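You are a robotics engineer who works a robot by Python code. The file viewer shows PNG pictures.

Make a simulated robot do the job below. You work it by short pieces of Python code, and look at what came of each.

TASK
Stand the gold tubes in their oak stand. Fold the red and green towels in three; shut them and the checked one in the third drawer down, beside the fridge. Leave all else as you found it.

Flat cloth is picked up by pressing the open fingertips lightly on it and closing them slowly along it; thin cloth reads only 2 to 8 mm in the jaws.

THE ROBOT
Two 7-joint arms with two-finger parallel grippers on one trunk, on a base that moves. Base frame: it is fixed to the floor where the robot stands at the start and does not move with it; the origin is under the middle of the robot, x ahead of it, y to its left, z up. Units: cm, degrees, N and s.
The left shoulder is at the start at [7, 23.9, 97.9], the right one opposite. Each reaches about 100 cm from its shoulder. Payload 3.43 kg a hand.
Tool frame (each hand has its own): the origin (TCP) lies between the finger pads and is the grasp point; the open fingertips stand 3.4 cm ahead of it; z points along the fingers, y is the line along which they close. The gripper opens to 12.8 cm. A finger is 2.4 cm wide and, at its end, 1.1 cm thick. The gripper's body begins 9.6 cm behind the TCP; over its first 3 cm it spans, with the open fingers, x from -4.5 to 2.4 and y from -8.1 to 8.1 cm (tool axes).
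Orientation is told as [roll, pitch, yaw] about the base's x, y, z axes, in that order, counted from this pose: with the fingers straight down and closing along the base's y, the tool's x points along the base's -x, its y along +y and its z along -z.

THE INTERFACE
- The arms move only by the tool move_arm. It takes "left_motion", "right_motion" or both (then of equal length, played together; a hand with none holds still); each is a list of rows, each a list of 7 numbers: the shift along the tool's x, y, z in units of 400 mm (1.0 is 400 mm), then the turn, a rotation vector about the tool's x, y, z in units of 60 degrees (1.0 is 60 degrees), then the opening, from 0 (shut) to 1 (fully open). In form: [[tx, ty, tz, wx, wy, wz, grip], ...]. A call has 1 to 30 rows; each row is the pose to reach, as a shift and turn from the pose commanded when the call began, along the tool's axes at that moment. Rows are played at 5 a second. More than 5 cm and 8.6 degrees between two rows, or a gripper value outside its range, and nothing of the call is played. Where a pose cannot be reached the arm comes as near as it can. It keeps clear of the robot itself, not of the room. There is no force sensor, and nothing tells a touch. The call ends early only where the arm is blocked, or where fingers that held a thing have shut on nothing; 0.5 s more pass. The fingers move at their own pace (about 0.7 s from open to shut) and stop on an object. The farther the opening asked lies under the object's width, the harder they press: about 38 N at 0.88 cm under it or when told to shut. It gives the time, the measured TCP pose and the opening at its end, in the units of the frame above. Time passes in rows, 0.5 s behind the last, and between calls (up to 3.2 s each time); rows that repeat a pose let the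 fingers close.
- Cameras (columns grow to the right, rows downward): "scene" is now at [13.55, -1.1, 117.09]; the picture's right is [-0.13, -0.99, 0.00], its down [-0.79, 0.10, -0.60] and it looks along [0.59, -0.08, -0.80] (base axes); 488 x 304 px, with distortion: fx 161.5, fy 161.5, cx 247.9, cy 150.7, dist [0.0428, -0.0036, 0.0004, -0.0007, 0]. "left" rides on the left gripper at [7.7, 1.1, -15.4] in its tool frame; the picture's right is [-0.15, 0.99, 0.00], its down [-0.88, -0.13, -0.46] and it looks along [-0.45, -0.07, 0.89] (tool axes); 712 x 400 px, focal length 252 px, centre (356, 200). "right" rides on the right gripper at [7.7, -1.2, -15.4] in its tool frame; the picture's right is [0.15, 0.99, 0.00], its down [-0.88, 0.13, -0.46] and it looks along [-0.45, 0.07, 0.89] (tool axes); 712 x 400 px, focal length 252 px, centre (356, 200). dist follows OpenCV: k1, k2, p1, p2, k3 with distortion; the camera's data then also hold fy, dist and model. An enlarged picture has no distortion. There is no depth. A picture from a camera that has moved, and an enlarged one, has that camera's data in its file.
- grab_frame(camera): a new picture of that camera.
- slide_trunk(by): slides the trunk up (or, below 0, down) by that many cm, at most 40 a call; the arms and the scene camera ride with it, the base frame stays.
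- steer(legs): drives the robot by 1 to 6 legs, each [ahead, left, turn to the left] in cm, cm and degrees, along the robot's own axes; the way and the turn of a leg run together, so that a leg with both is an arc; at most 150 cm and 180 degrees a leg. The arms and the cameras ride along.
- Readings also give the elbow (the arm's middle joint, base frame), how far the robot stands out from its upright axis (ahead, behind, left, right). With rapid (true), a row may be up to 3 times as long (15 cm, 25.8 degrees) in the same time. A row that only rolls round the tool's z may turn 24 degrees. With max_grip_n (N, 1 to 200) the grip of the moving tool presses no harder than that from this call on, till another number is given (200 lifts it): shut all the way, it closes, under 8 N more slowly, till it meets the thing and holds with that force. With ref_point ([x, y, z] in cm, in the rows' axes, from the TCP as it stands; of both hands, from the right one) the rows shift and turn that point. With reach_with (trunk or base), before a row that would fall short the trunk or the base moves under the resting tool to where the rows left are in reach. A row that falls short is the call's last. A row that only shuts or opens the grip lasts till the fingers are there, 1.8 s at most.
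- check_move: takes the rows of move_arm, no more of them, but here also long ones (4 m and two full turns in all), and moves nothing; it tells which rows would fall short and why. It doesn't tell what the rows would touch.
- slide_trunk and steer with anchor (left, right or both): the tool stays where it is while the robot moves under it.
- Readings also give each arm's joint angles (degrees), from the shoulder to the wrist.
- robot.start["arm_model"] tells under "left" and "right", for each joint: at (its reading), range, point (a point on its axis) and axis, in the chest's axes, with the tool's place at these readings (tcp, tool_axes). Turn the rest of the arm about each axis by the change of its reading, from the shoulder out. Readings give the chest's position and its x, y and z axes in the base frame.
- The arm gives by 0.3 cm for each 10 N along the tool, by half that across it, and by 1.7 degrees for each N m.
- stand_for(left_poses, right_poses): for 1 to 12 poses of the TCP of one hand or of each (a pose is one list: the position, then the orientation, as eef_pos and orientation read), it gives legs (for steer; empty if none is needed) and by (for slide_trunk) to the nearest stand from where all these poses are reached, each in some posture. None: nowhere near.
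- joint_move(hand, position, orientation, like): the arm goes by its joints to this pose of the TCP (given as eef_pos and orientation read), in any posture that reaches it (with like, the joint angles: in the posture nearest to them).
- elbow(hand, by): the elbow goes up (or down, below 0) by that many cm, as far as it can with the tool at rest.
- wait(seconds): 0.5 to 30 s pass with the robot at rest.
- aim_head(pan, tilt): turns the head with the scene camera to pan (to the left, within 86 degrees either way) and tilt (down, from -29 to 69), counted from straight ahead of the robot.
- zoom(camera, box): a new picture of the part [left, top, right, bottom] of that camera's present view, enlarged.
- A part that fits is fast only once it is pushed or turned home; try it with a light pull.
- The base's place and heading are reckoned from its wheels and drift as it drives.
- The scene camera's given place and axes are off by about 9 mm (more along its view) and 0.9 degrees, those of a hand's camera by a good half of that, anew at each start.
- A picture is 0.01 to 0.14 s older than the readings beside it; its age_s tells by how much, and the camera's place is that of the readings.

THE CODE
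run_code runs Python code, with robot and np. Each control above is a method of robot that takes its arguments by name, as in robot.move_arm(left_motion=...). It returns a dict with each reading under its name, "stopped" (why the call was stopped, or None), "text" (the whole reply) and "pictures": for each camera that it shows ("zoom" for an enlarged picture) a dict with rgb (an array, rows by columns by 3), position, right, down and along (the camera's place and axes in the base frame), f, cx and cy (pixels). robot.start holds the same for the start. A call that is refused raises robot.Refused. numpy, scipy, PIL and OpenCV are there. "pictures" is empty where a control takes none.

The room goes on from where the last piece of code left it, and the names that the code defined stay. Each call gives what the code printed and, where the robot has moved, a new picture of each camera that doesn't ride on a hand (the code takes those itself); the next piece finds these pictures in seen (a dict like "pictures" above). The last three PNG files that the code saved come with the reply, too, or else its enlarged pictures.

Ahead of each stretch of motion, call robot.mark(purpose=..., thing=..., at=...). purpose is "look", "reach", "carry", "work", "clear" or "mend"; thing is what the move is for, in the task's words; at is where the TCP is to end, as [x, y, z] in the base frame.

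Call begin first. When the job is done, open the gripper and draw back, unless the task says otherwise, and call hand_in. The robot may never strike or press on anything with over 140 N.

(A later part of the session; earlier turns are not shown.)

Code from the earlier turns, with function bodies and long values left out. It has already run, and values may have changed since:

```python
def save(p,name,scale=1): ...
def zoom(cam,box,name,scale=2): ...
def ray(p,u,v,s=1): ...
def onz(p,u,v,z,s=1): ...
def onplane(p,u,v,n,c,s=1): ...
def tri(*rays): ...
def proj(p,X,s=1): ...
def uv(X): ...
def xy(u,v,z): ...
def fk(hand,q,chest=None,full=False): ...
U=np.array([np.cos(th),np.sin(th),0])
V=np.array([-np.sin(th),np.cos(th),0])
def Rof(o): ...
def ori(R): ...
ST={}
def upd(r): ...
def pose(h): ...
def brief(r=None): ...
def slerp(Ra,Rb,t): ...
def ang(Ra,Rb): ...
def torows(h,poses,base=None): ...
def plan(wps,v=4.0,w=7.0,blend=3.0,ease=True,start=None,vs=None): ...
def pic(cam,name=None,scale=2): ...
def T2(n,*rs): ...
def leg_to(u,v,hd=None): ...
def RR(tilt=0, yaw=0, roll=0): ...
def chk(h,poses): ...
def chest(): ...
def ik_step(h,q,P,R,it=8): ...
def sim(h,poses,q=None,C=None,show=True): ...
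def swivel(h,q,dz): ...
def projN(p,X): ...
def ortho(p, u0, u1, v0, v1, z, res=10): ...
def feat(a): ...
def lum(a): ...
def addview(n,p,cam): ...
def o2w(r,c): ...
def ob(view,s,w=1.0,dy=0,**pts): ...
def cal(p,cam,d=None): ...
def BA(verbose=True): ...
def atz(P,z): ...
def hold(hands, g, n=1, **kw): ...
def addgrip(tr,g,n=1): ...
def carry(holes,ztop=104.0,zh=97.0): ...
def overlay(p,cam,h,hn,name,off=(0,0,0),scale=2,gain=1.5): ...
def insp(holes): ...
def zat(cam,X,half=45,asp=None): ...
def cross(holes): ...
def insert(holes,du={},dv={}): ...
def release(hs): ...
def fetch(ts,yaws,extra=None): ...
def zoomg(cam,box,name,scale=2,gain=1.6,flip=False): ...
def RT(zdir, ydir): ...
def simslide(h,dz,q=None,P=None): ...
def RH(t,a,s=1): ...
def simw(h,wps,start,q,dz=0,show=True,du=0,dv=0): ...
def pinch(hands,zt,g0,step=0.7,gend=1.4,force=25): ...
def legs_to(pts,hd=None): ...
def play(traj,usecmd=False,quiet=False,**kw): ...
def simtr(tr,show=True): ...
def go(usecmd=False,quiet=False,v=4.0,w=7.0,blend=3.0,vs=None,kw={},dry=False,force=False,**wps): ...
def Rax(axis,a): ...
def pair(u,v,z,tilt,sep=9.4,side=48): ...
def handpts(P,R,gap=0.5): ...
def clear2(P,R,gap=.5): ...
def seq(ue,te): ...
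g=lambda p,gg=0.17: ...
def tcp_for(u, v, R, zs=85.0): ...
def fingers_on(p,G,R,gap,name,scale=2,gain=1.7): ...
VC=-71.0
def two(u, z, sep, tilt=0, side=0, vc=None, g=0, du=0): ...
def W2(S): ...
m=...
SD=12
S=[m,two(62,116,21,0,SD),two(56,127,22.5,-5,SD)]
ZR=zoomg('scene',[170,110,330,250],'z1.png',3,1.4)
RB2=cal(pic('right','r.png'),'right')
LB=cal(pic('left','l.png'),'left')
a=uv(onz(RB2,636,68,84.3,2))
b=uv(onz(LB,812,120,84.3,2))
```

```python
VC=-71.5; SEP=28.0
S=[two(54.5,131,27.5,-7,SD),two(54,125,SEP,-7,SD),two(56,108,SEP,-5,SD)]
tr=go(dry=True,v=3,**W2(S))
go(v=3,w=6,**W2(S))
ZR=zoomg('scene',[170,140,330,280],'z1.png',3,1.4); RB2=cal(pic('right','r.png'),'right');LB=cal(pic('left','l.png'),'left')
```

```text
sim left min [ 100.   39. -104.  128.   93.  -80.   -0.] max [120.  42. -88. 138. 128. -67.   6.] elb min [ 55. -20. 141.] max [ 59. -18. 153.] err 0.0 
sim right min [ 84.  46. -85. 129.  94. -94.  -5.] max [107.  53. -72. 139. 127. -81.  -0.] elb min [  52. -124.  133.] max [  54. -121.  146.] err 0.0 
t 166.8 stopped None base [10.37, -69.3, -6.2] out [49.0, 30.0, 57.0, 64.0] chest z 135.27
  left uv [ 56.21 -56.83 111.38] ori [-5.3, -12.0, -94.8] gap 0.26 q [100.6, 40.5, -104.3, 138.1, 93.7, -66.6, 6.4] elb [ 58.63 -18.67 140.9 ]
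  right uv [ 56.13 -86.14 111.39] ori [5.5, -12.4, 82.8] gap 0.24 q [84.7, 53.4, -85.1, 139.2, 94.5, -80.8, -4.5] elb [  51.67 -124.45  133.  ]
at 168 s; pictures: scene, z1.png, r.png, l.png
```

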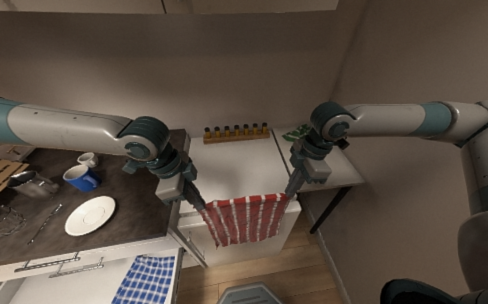

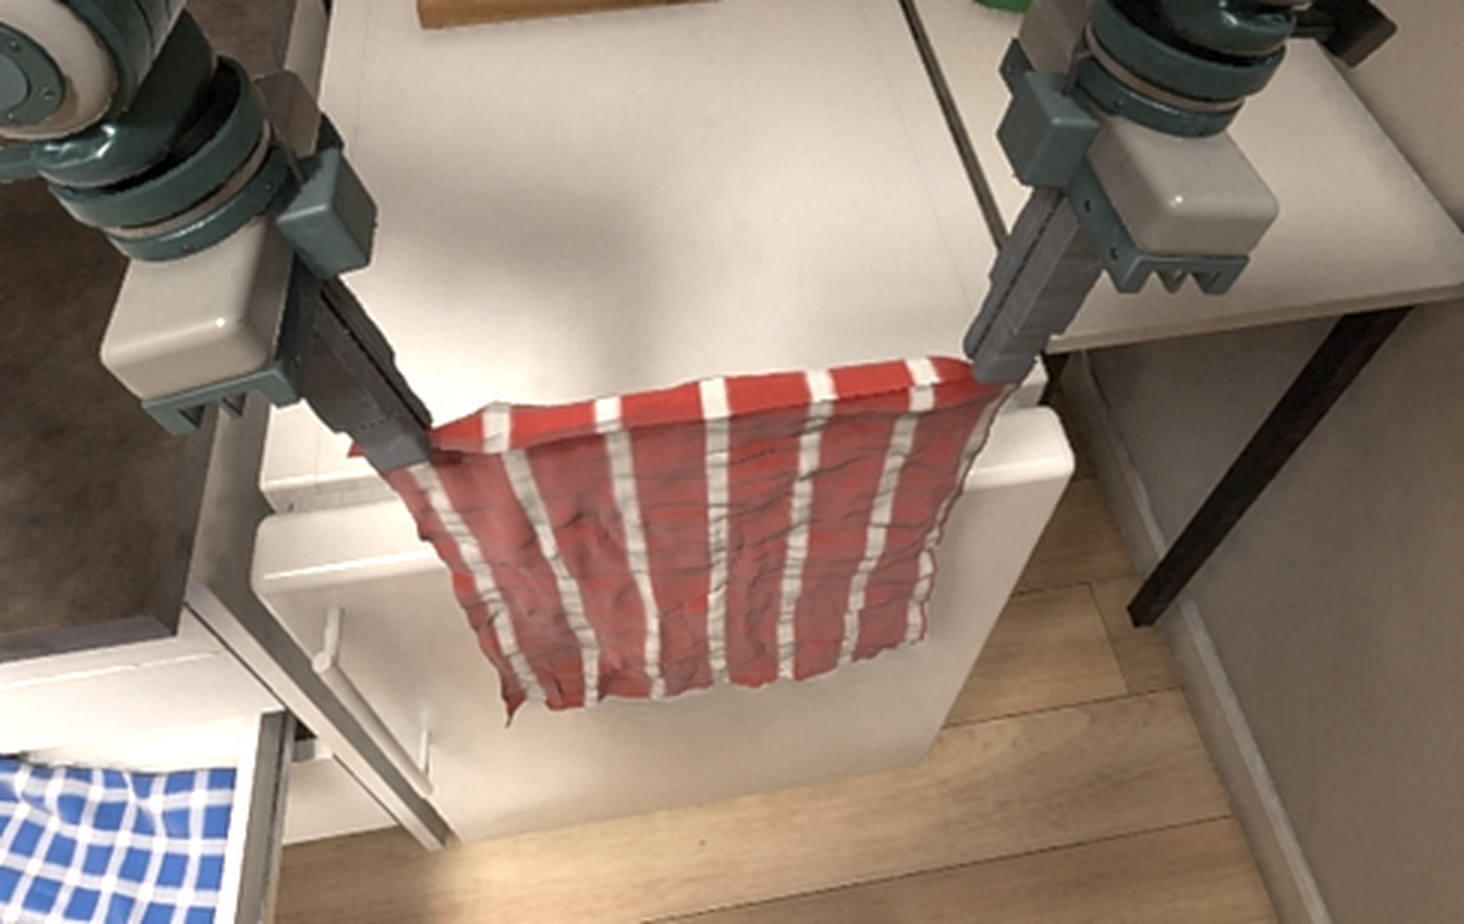

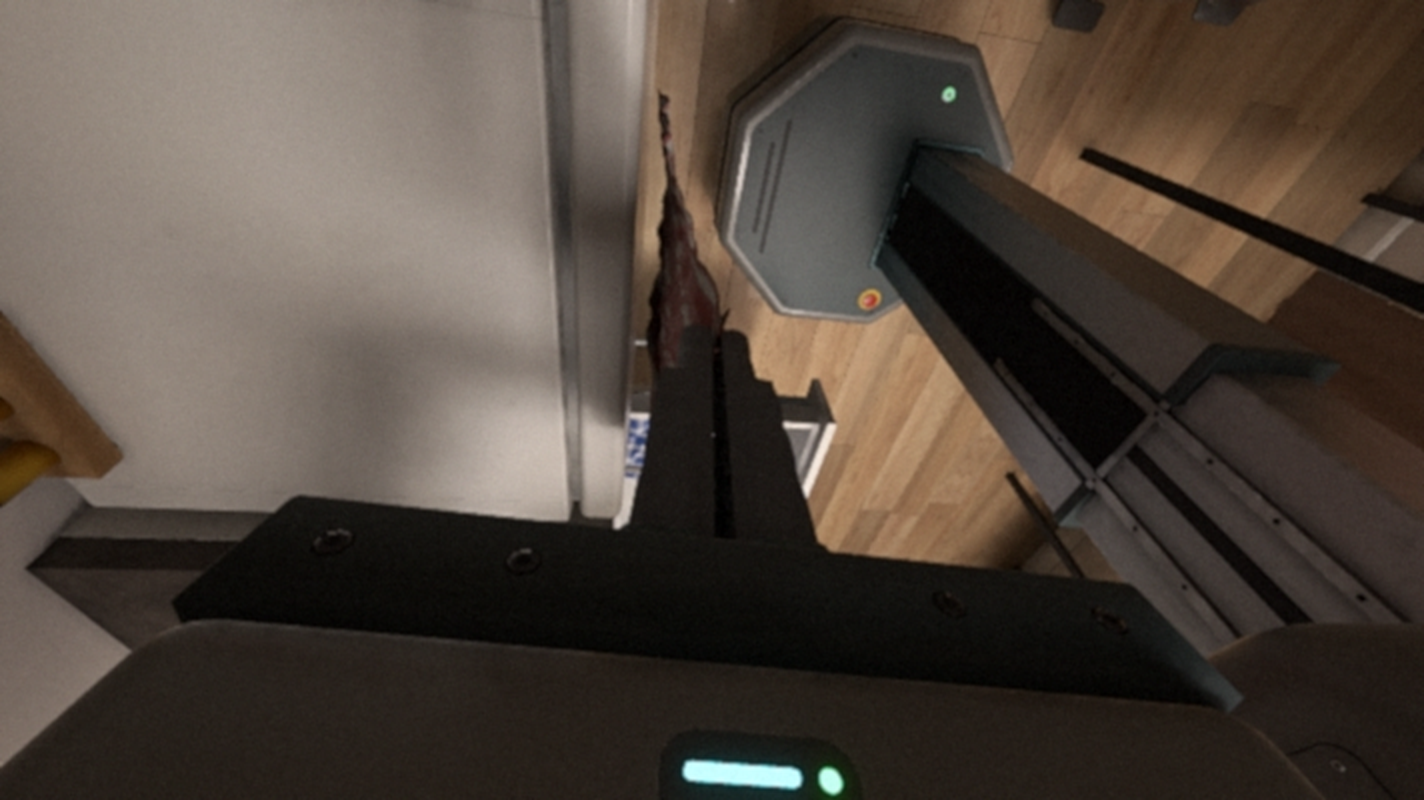

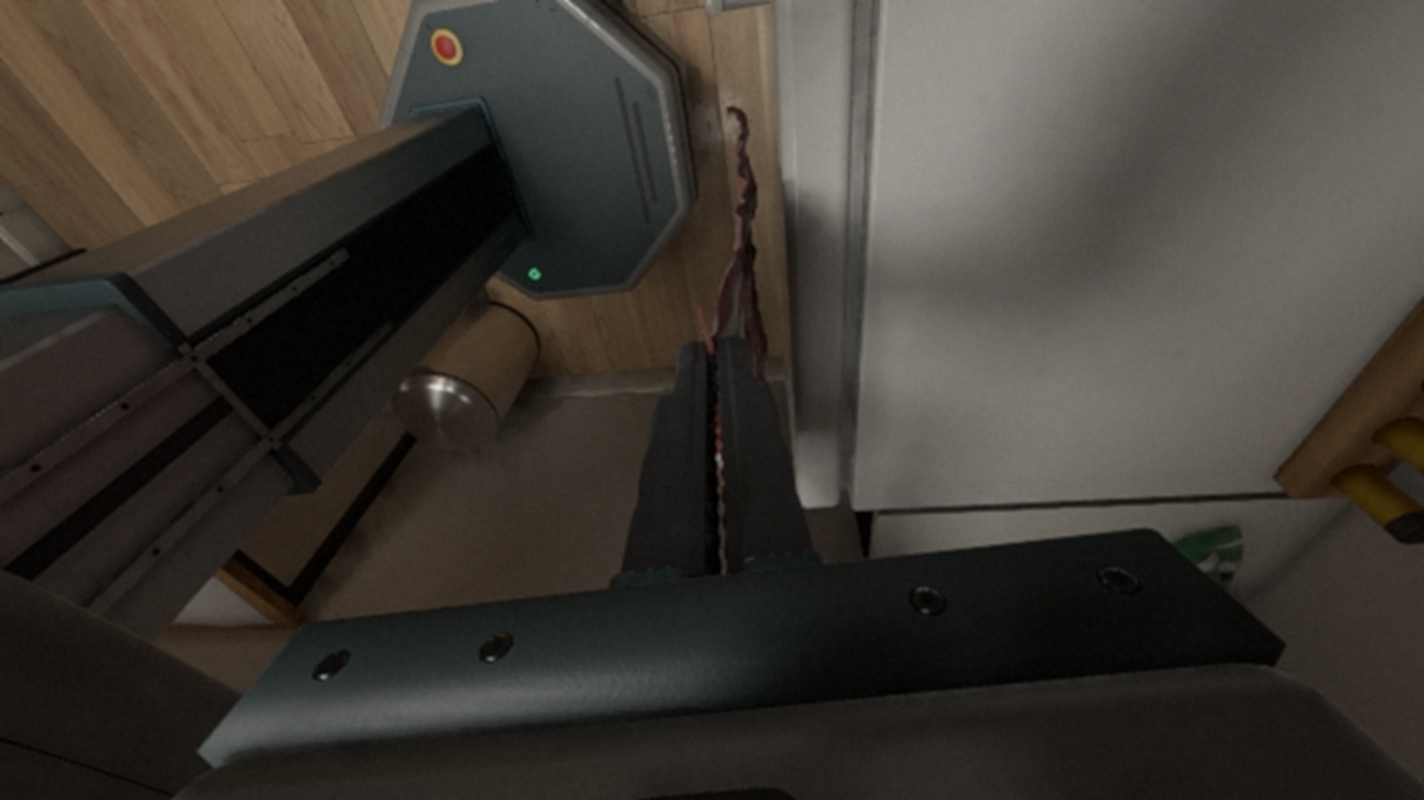

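```python
a=T2('BR',ray(ZR,926,640,3),ray(RB2,660,92,2)); b=T2('BL',ray(ZR,508,726,3),ray(LB,729,110,2))
HL=108-(a[2]+b[2])/2; print('hanging',HL)
S=[two(66,99,SEP,0,SD),two(80,93,SEP,8,SD),two(99,88.5,SEP,22,SD)]
tr=go(dry=True,v=3,**W2(S))
robot.mark(purpose='work',thing='red towel',at=list(S[-1][0][0]))
go(v=2.8,w=6,**W2(S))
ZR=zoomg('scene',[170,125,310,235],'z1.png',3,1.3); RB2=cal(pic('right','r.png'),'right');LB=cal(pic('left','l.png'),'left')
```

```text
BR uv [ 57.65 -87.92  63.7 ] [1.12, 1.12]
BL uv [ 55.49 -56.13  64.01] [0.0, 0.0]
hanging 44.14644890020131
sim left min [  79.   20. -110.   62.   78.  -66.  -42.] max [  99.   40. -105.  136.   92.  -43.    5.] elb min [ 59. -32. 126.] max [ 65. -19. 140.] err 0.0 
sim right min [ 70.  26. -90.  63.  72. -80. -53.] max [ 83.  53. -86. 137.  93. -51.  -7.] elb min [  52. -124.  122.] max [  61. -108.  132.] err 0.0 
t 172.3 stopped None base [10.37, -69.3, -6.2] out [84.0, 30.0, 44.0, 48.0] chest z 135.35
  left uv [ 97.78 -56.91  91.57] ori [22.3, -11.2, -100.9] gap 0.26 q [79.0, 20.6, -106.9, 64.0, 79.9, -43.0, -41.5] elb [ 64.63 -32.03 126.6 ]
  right uv [ 97.8  -86.21  91.56] ori [-22.2, -10.9, 88.8] gap 0.24 q [71.1, 27.1, -89.5, 64.4, 73.1, -51.0, -52.0] elb [  61.29 -108.58  122.5 ]
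at 174 s; pictures: scene, z1.png, r.png, l.png
```

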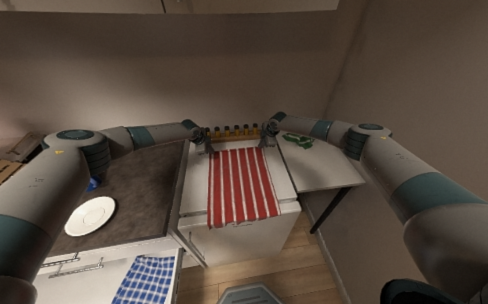

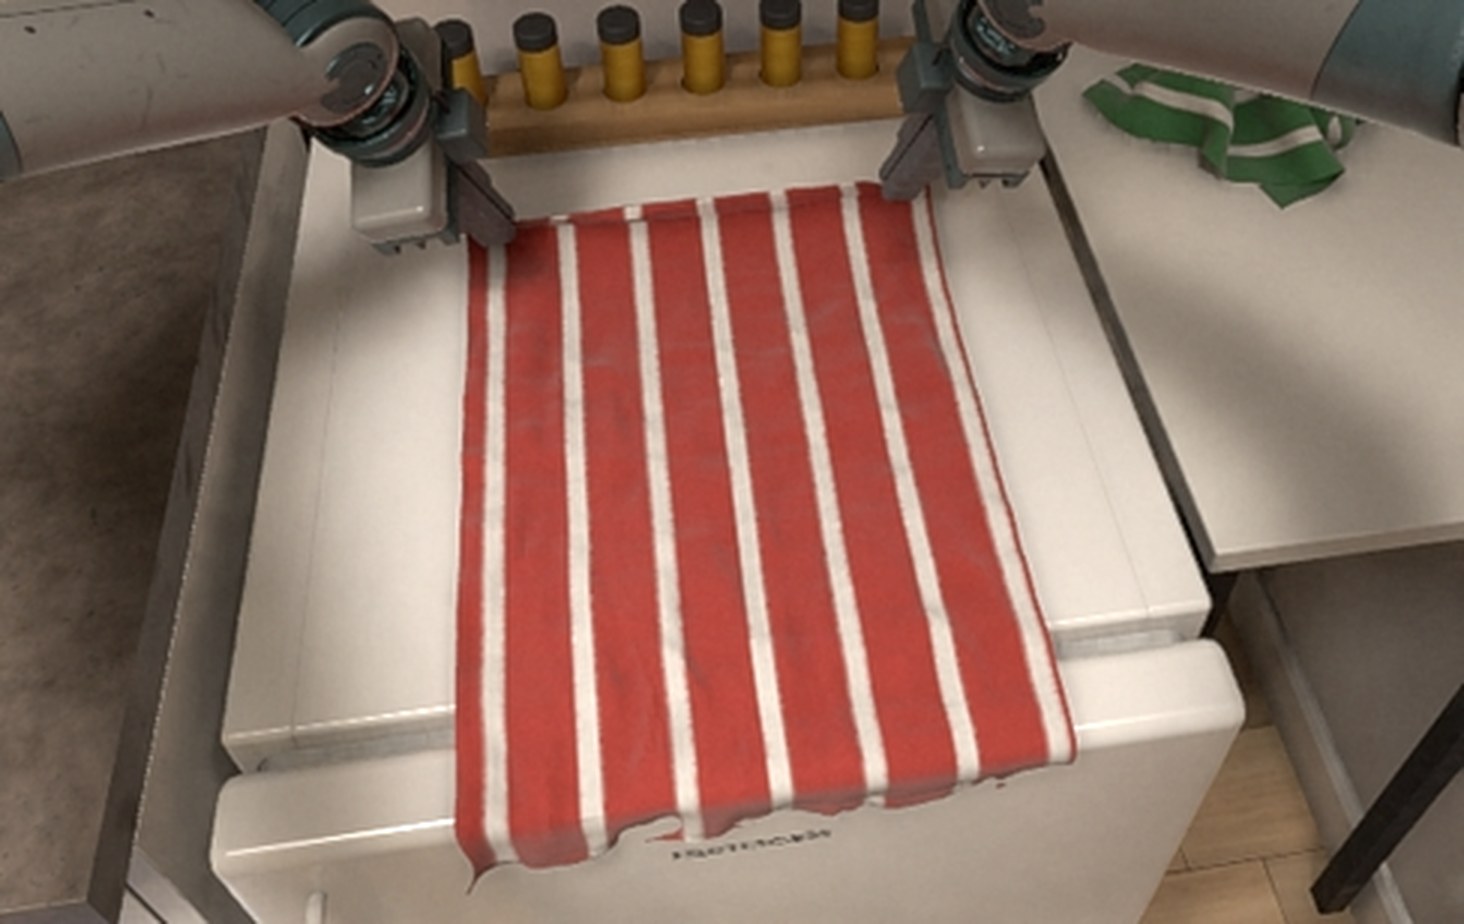

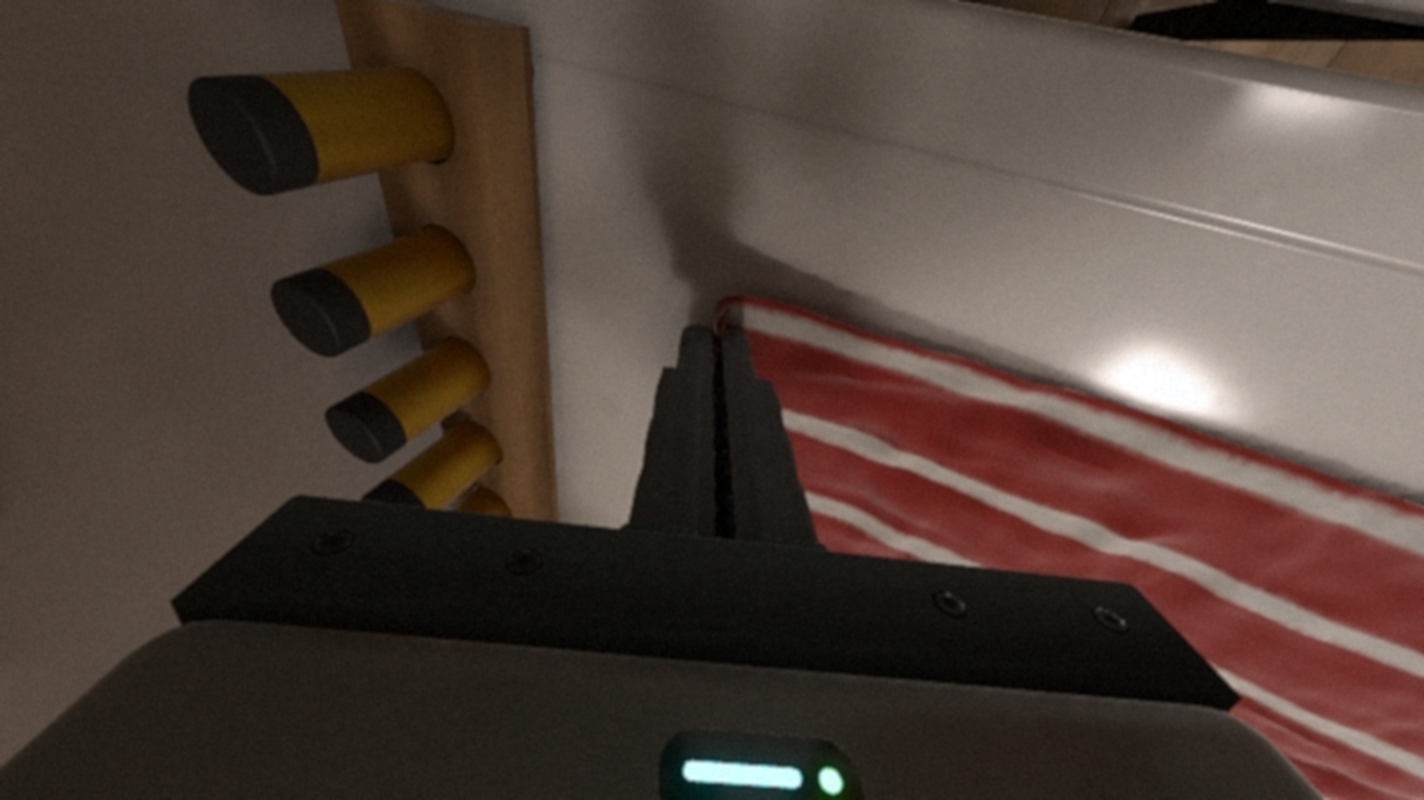

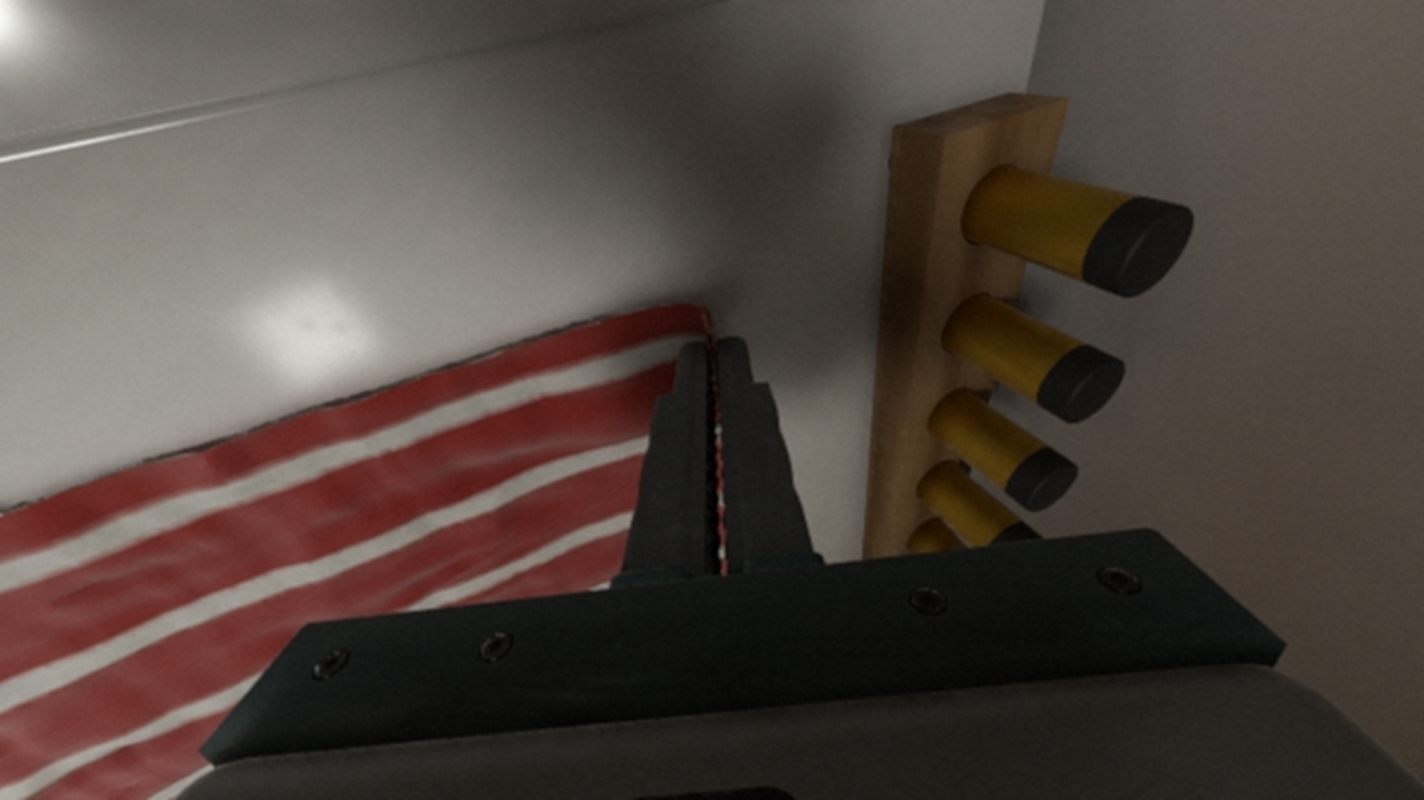

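```python
S=[two(101.2,88.2,SEP,25,SD)]
go(v=1.5,**W2(S))
ZR=zoomg('scene',[195,190,295,240],'z1.png',3,1.3)
for p in(): pass
```

```text
t 174.5 stopped None base [10.37, -69.3, -6.2] out [86.0, 30.0, 43.0, 47.0] chest z 135.35
  left uv [ 99.84 -56.82  91.23] ori [25.3, -10.7, -101.0] gap 0.26 q [78.0, 19.0, -106.5, 60.2, 78.1, -40.8, -42.3] elb [ 64.75 -33.12 125.9 ]
  right uv [ 99.86 -86.13  91.29] ori [-25.5, -11.0, 89.4] gap 0.24 q [70.3, 25.6, -88.7, 60.7, 72.0, -47.7, -53.9] elb [  61.48 -107.55  122.  ]
at 175 s; pictures: scene, z1.png
```

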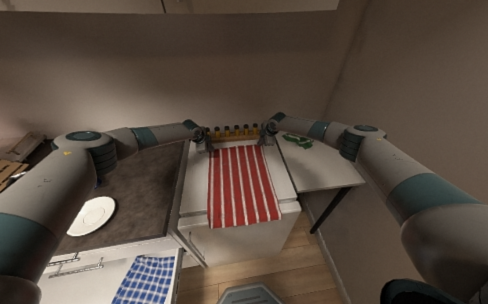

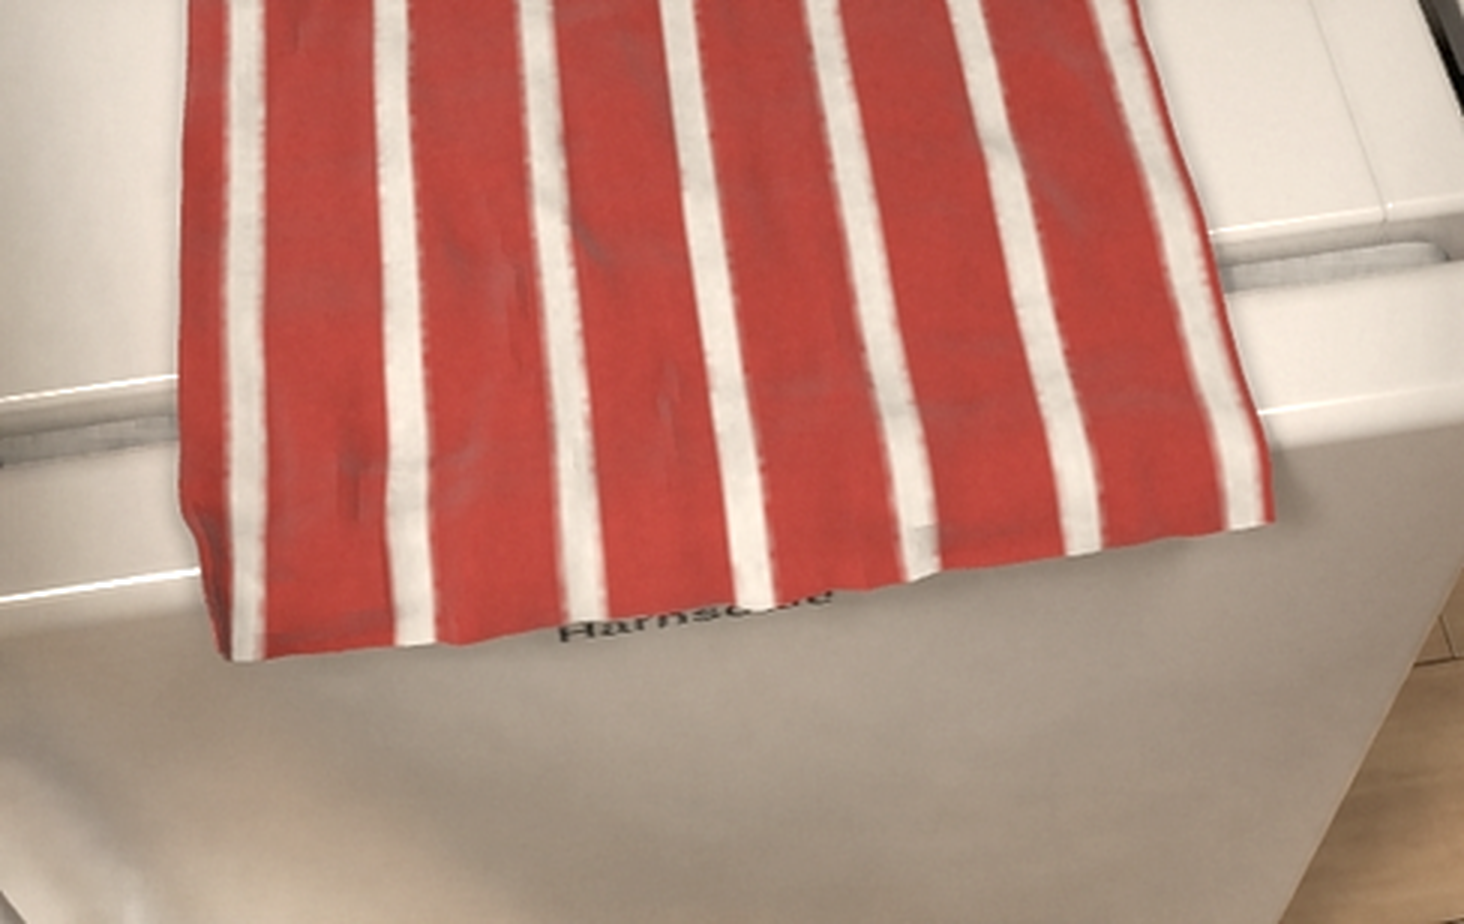

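```python
for p in((245,660),(585,620),(920,578),(1275,522)): print(uv(onz(ZR,*p,83.5,3)),uv(onz(ZR,*p,82,3)))
def arc(u0,z0,u1,z1,h,t0,t1,n=7,side=None):
    L=[]
    for a in np.linspace(0,np.pi,n+1)[1:]:
        s=(1-np.cos(a))/2; s=0.7*s+0.3*a/np.pi
        L.append(two(u0+(u1-u0)*s,z0+(z1-z0)*s+h*np.sin(a),SEP,t0+(t1-t0)*s,SD if side is None else side))
    return L
S=arc(101.2,88.2,78.2,87.2,8.0,25,45)
tr=go(dry=True,v=2,blend=1.5,**W2(S))
robot.mark(purpose='work',thing='red towel',at=list(S[-1][0][0]))
go(v=2,blend=1.5,**W2(S))
ZR=zoomg('scene',[170,135,310,235],'z1.png',3,1.3); RB2=cal(pic('right','r.png'),'right');LB=cal(pic('left','l.png'),'left')
```

```text
[ 58.24 -56.81  83.5 ] [ 58.8  -56.56  82.  ]
[ 57.89 -66.69  83.5 ] [ 58.45 -66.65  82.  ]
[ 57.61 -76.66  83.5 ] [ 58.16 -76.82  82.  ]
[ 57.64 -87.57  83.5 ] [ 58.2  -87.96  82.  ]
sim left min [  65.   20. -110.   62.    4.  -65.  -41.] max [  84.   37. -107.  117.   77.  -41.   16.] elb min [ 57. -33. 119.] max [ 65. -21. 130.] err 0.0 
sim right min [ 51.  26. -91.  62.   6. -58. -53.] max [ 73.  48. -89. 118.  71. -48.  -2.] elb min [  48. -122.  116.] max [  62. -108.  125.] err 0.0 
t 179.0 stopped None base [10.37, -69.3, -6.2] out [62.0, 30.0, 55.0, 60.0] chest z 135.32
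  left uv [ 75.78 -56.9   89.43] ori [45.8, -8.3, -104.4] gap 0.26 q [64.7, 36.8, -109.7, 116.8, 4.0, -65.3, 15.5] elb [ 56.65 -20.89 118.9 ]
  right uv [ 75.75 -86.2   89.41] ori [-45.9, -8.2, 93.0] gap 0.24 q [49.8, 47.8, -89.8, 117.7, 5.4, -57.5, -2.7] elb [  47.44 -121.47  115.2 ]
at 179 s; pictures: scene, z1.png, r.png, l.png
```

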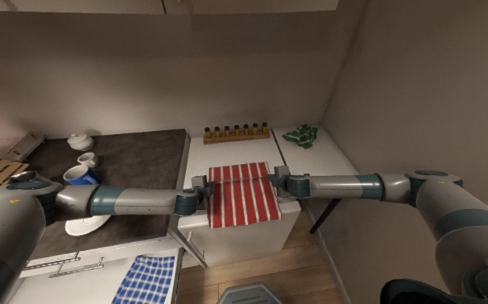

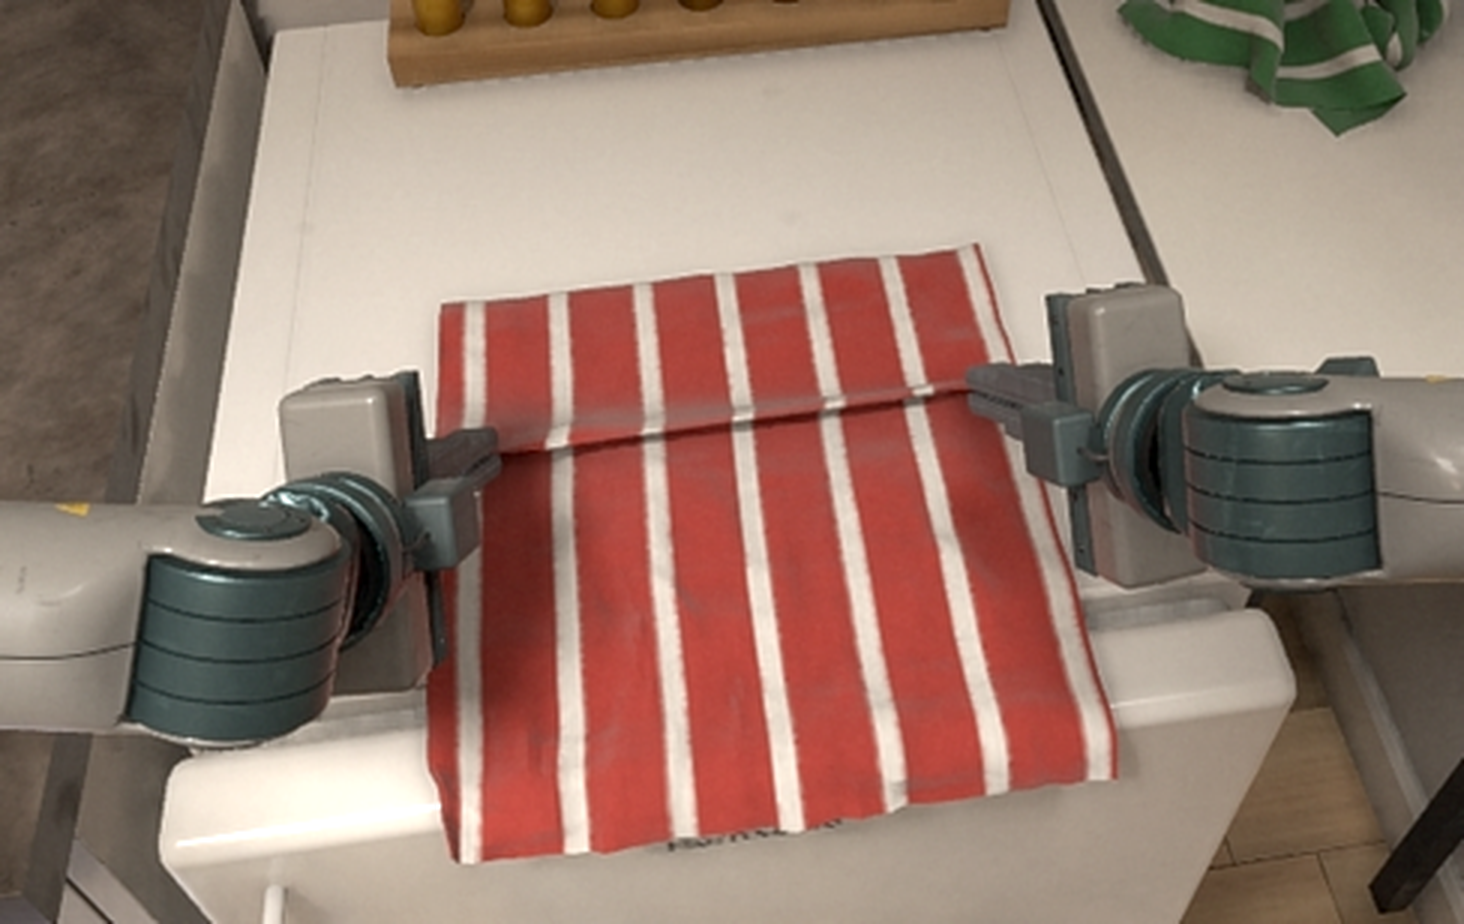

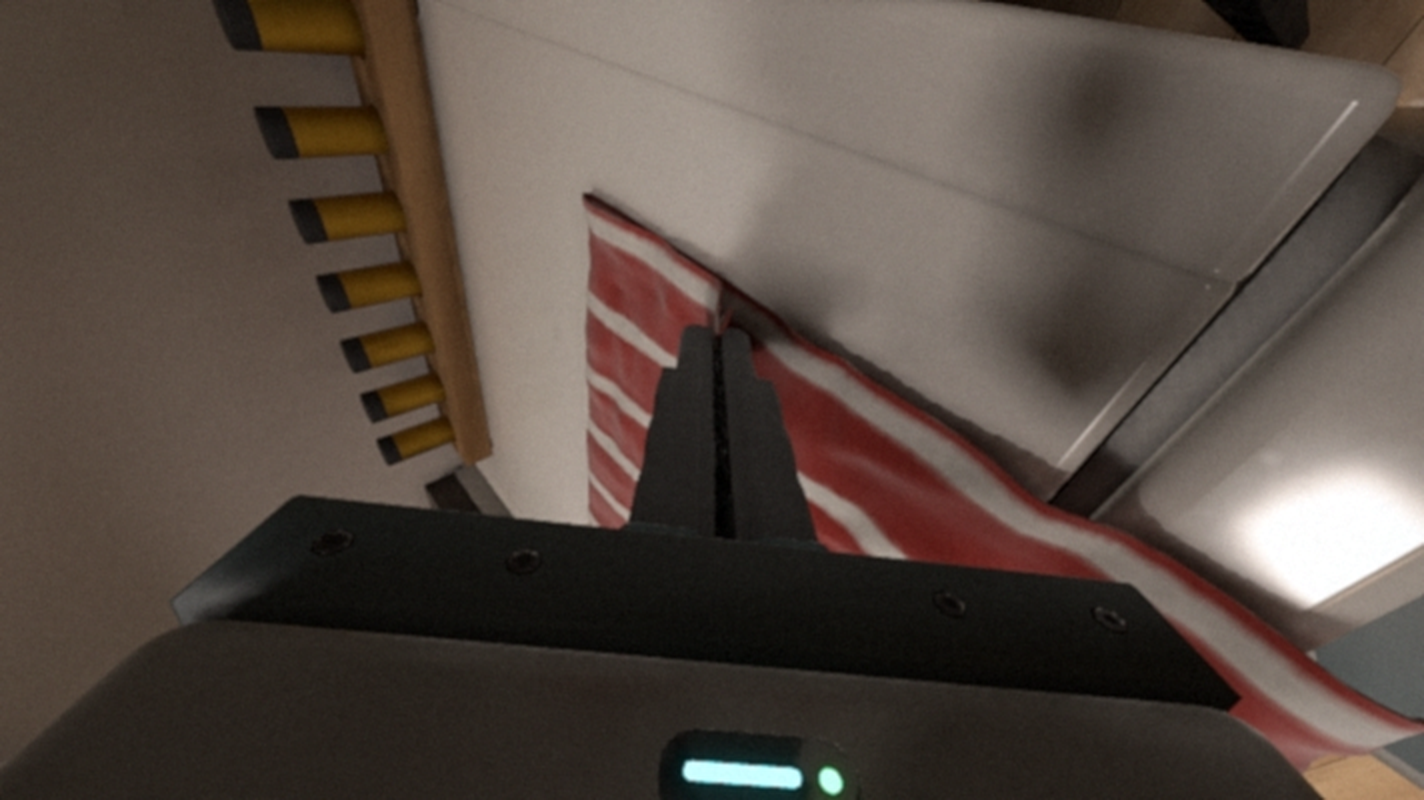

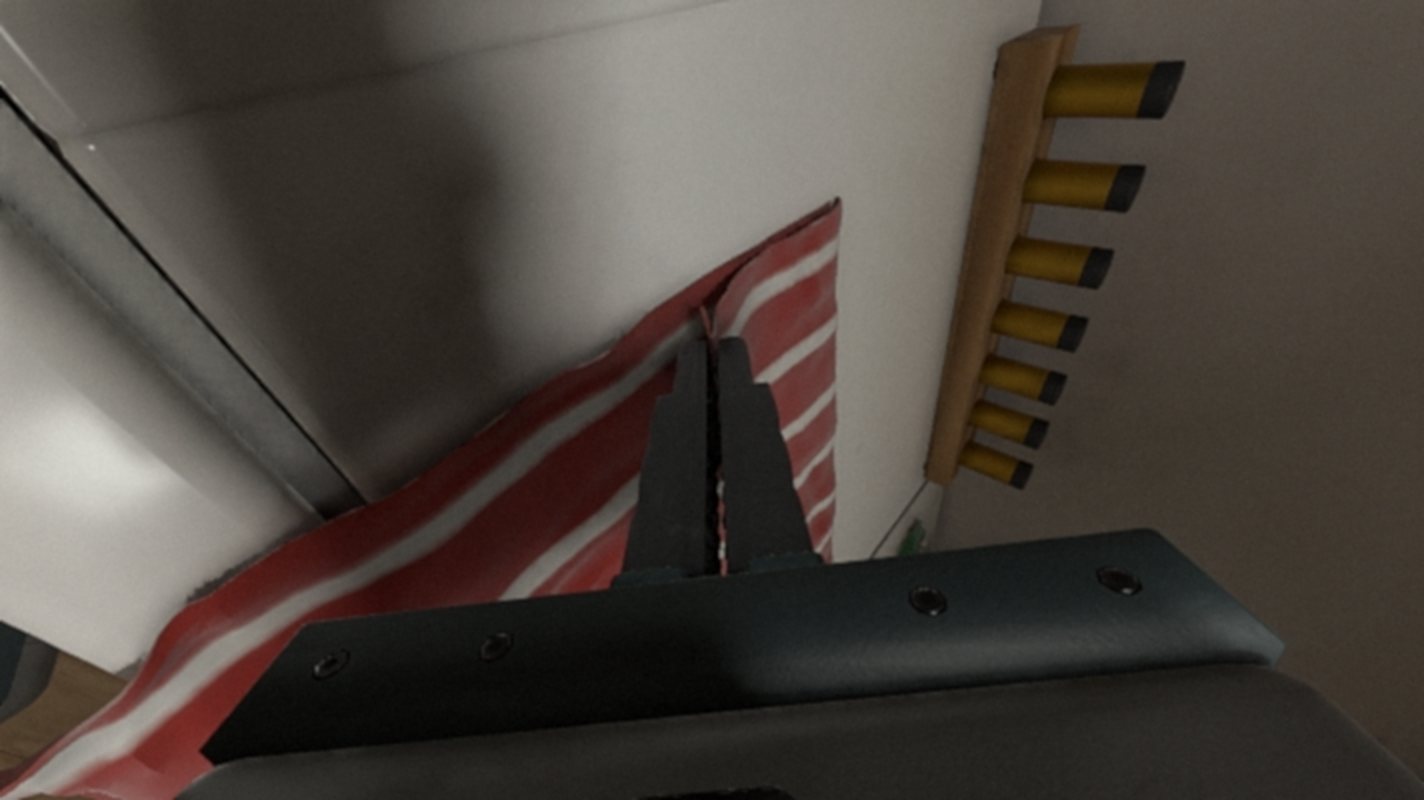

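```python
T2('crease R',ray(ZR,978,242,3),ray(RB2,584,194,2));T2('crease L',ray(ZR,441,304,3),ray(LB,841,198,2))
robot.mark(purpose='clear',thing='red towel',at=list(xy(66,-57,96)))
hold(['left','right'],0.14,quiet=True)
S=[two(73.5,87.4,SEP,45,SD,g=.14),two(64,94,SEP,40,SD,g=.25)]
go(vs=[1.5,3],blend=1.5,**W2(S))
ZR=zoomg('scene',[170,135,310,235],'z1.png',3,1.3); RB2=cal(pic('right','r.png'),'right');LB=cal(pic('left','l.png'),'left')
```

```text
crease R uv [ 89.67 -87.87  85.66] [0.12, 0.12]
crease L uv [ 90.29 -55.18  85.19] [0.03, 0.03]
sim right min [ 47.  48. -91. 118.   2. -77.  -2.] max [ 49.  54. -90. 144.   7. -58.  -0.] elb min [  44. -125.  115.] max [  47. -122.  117.] err 0.0 BAD
Traceback (most recent call last):
  File "code79", line 6, in <module>
    go(vs=[1.5,3],blend=1.5,**W2(S))
    ~~^^^^^^^^^^^^^^^^^^^^^^^^^^^^^^
  File "code48", line 32, in go
    if not ok and not force: raise RuntimeError('sim says no')
                             ^^^^^^^^^^^^^^^^^^^^^^^^^^^^^^^^^
RuntimeError: sim says no
at 180 s; pictures: scene
```

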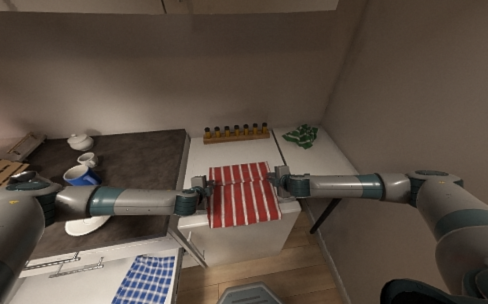

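```python
def two2(u,z,sep,tilt=0,sl=0,sr=0,vc=None,g=0):
    return two(u,z,sep,tilt,sl,vc,g)[0],two(u,z,sep,tilt,sr,vc,g)[1]
for sr in(0,-12,-20):
    S=[two2(73.5,87.4,SEP,46,10,8,g=.14),two2(63,88.5,SEP,58,5,sr,g=.22),two2(55,86,SEP,72,0,sr,g=.25),two2(55,83.6,SEP,75,0,sr,g=.25),two2(59.4,83.4,SEP,75,0,sr,g=.25)]
    print(sr); tr=go(dry=True,vs=[1.5,3,3,3,2],blend=1.5,**W2(S))
    S+=[two2(60,90,SEP,60,0,sr),two2(66,97,SEP,35,0,sr),two2(74,99,SEP,20,0,sr/2),two2(83,95,SEP,5,0,0),two2(87,87,SEP,-8,0,0)]
    tr=go(dry=True,v=2,blend=1.5,**W2(S))
ZR=zoomg('scene',[190,155,300,225],'z1.png',3,1.3)
```

```text
0
sim left min [  33.   24. -124.  114.  -52. -115.   16.] max [  64.   37. -110.  132.    3.  -66.   22.] elb min [ 45. -29. 101.] max [ 57. -21. 119.] err 0.37 BAD
sim right min [  19.   40. -106.  117.  -64.  -96.   -2.] max [ 49.  48. -90. 134.   5. -59.  17.] elb min [  34. -121.  102.] max [  47. -117.  115.] err 0.0 
sim left min [  33.   12. -125.   54.  -52. -115.  -50.] max [ 66.  37. -74. 141.  70. -67.  22.] elb min [ 45. -38. 101.] max [ 64. -21. 120.] err 0.34 BAD
sim right min [  19.   18. -106.   57.  -64. -102.  -55.] max [ 64.  48. -68. 144.  68. -60.  17.] elb min [  34. -121.  102.] max [  62. -102.  119.] err 0.38 BAD
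-12
sim left min [  33.   24. -124.  114.  -52. -115.   16.] max [  64.   37. -110.  132.    3.  -66.   22.] elb min [ 45. -29. 101.] max [ 57. -21. 119.] err 0.37 BAD
sim right min [  22.   32. -109.  114.  -58. -114.   -2.] max [ 49.  48. -90. 131.   5. -59.  15.] elb min [  37. -121.  100.] max [  47. -112.  115.] err 0.0 
sim left min [  33.   12. -125.   54.  -52. -115.  -50.] max [ 66.  37. -74. 141.  70. -67.  22.] elb min [ 45. -38. 101.] max [ 64. -21. 120.] err 0.34 BAD
sim right min [  22.   17. -109.   57.  -58. -115.  -56.] max [ 61.  48. -61. 141.  62. -60.  15.] elb min [  37. -121.  100.] max [  61. -102.  116.] err 2.35 BAD
-20
sim left min [  33.   24. -125.  114.  -52. -115.   16.] max [  64.   37. -110.  132.    3.  -66.   22.] elb min [ 45. -29. 101.] max [ 57. -21. 119.] err 0.34 BAD
sim right min [  15.   28.  -98.  111.  -60. -115.   -2.] max [ 49.  48. -90. 129.   5. -59.   9.] elb min [  33. -121.   97.] max [  47. -109.  115.] err 0.97 BAD
sim left min [  33.   12. -125.   54.  -52. -115.  -50.] max [ 66.  37. -74. 141.  70. -67.  22.] elb min [ 45. -38. 101.] max [ 64. -21. 120.] err 0.34 BAD
sim right min [  10.  -23.  -98.   57.  -60. -115. -112.] max [ 50.  48.  26. 137.   5. -60.   9.] elb min [  33. -121.   94.] max [ 57. -75. 115.] err 2.73 BAD
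at 180 s; pictures: z1.png
```

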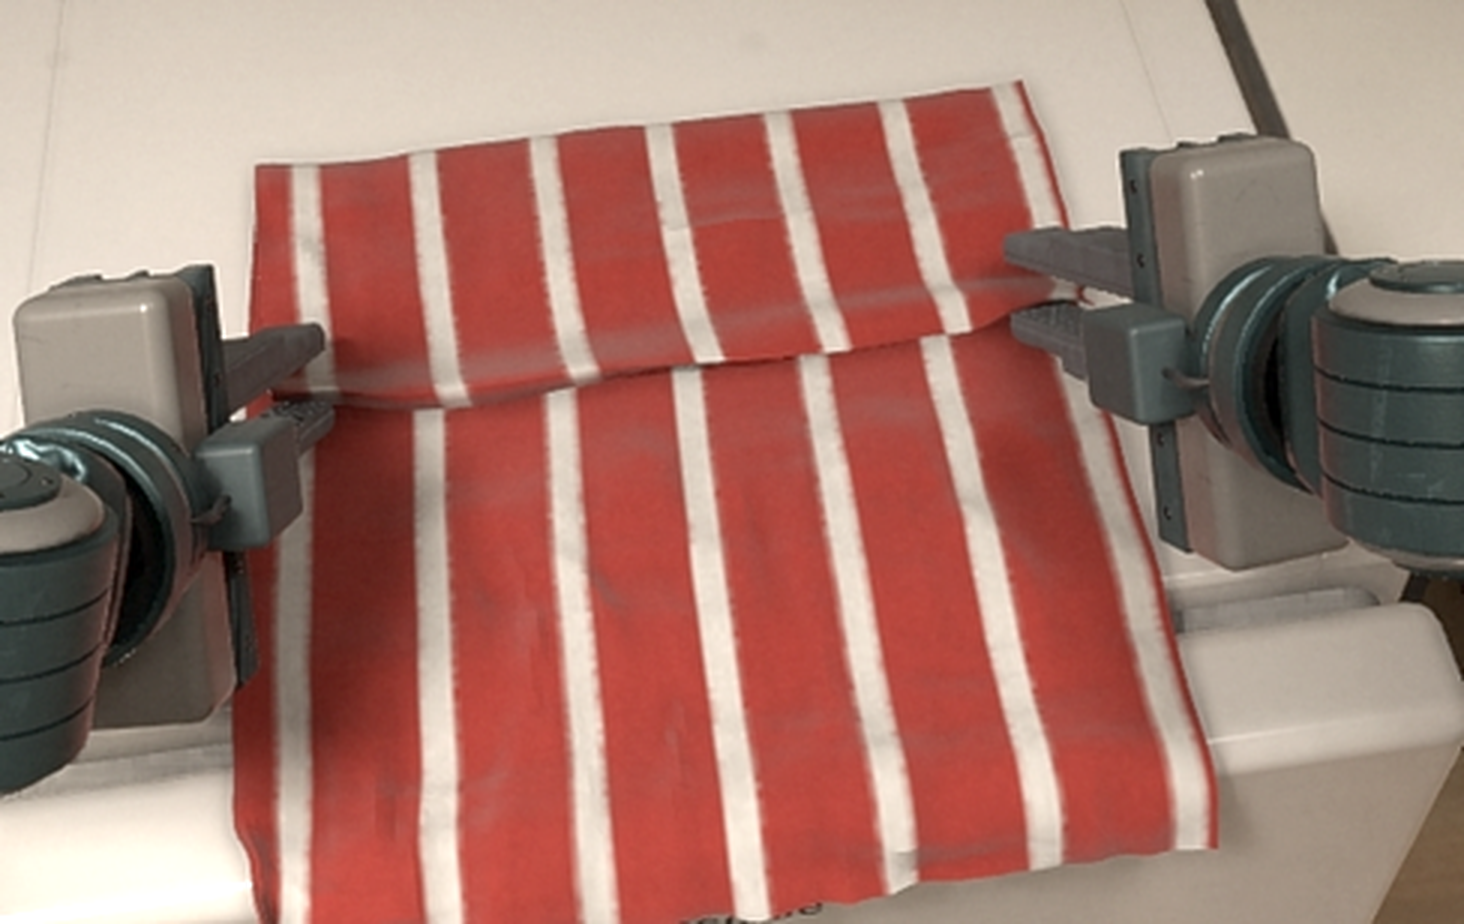

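```python
brief()
ps=cal(pic('scene','s.png',3),'scene'); pl=cal(pic('left','l.png',2),'left'); pr=cal(pic('right','r.png',2),'right')
for h in('left','right'):
    P,R=pose(h); print(h,uv(P).round(1),uv(P+R[:,2]*3.4).round(1),ST[h+'_joint angles'])
```

```text
t 179.8 stopped None base [10.37, -69.3, -6.2] out [63.0, 30.0, 55.0, 60.0] chest z 135.32
  left uv [ 75.84 -56.67  89.39] ori [46.0, -8.3, -104.1] gap 1.75 q [64.5, 37.0, -109.7, 116.8, 3.6, -65.4, 15.7] elb [ 56.54 -20.8  118.8 ]
  right uv [ 75.86 -86.39  89.44] ori [-45.8, -8.2, 92.5] gap 1.85 q [49.8, 47.9, -89.7, 117.6, 5.5, -57.8, -2.5] elb [  47.45 -121.47  115.3 ]
left [ 75.8 -56.7  89.4] [ 78.2 -57.4  87.1] [64.5, 37.0, -109.7, 116.8, 3.6, -65.4, 15.7]
right [ 75.9 -86.4  89.4] [ 78.2 -85.7  87.1] [49.8, 47.9, -89.7, 117.6, 5.5, -57.8, -2.5]
at 180 s; pictures: s.png, l.png, r.png
```

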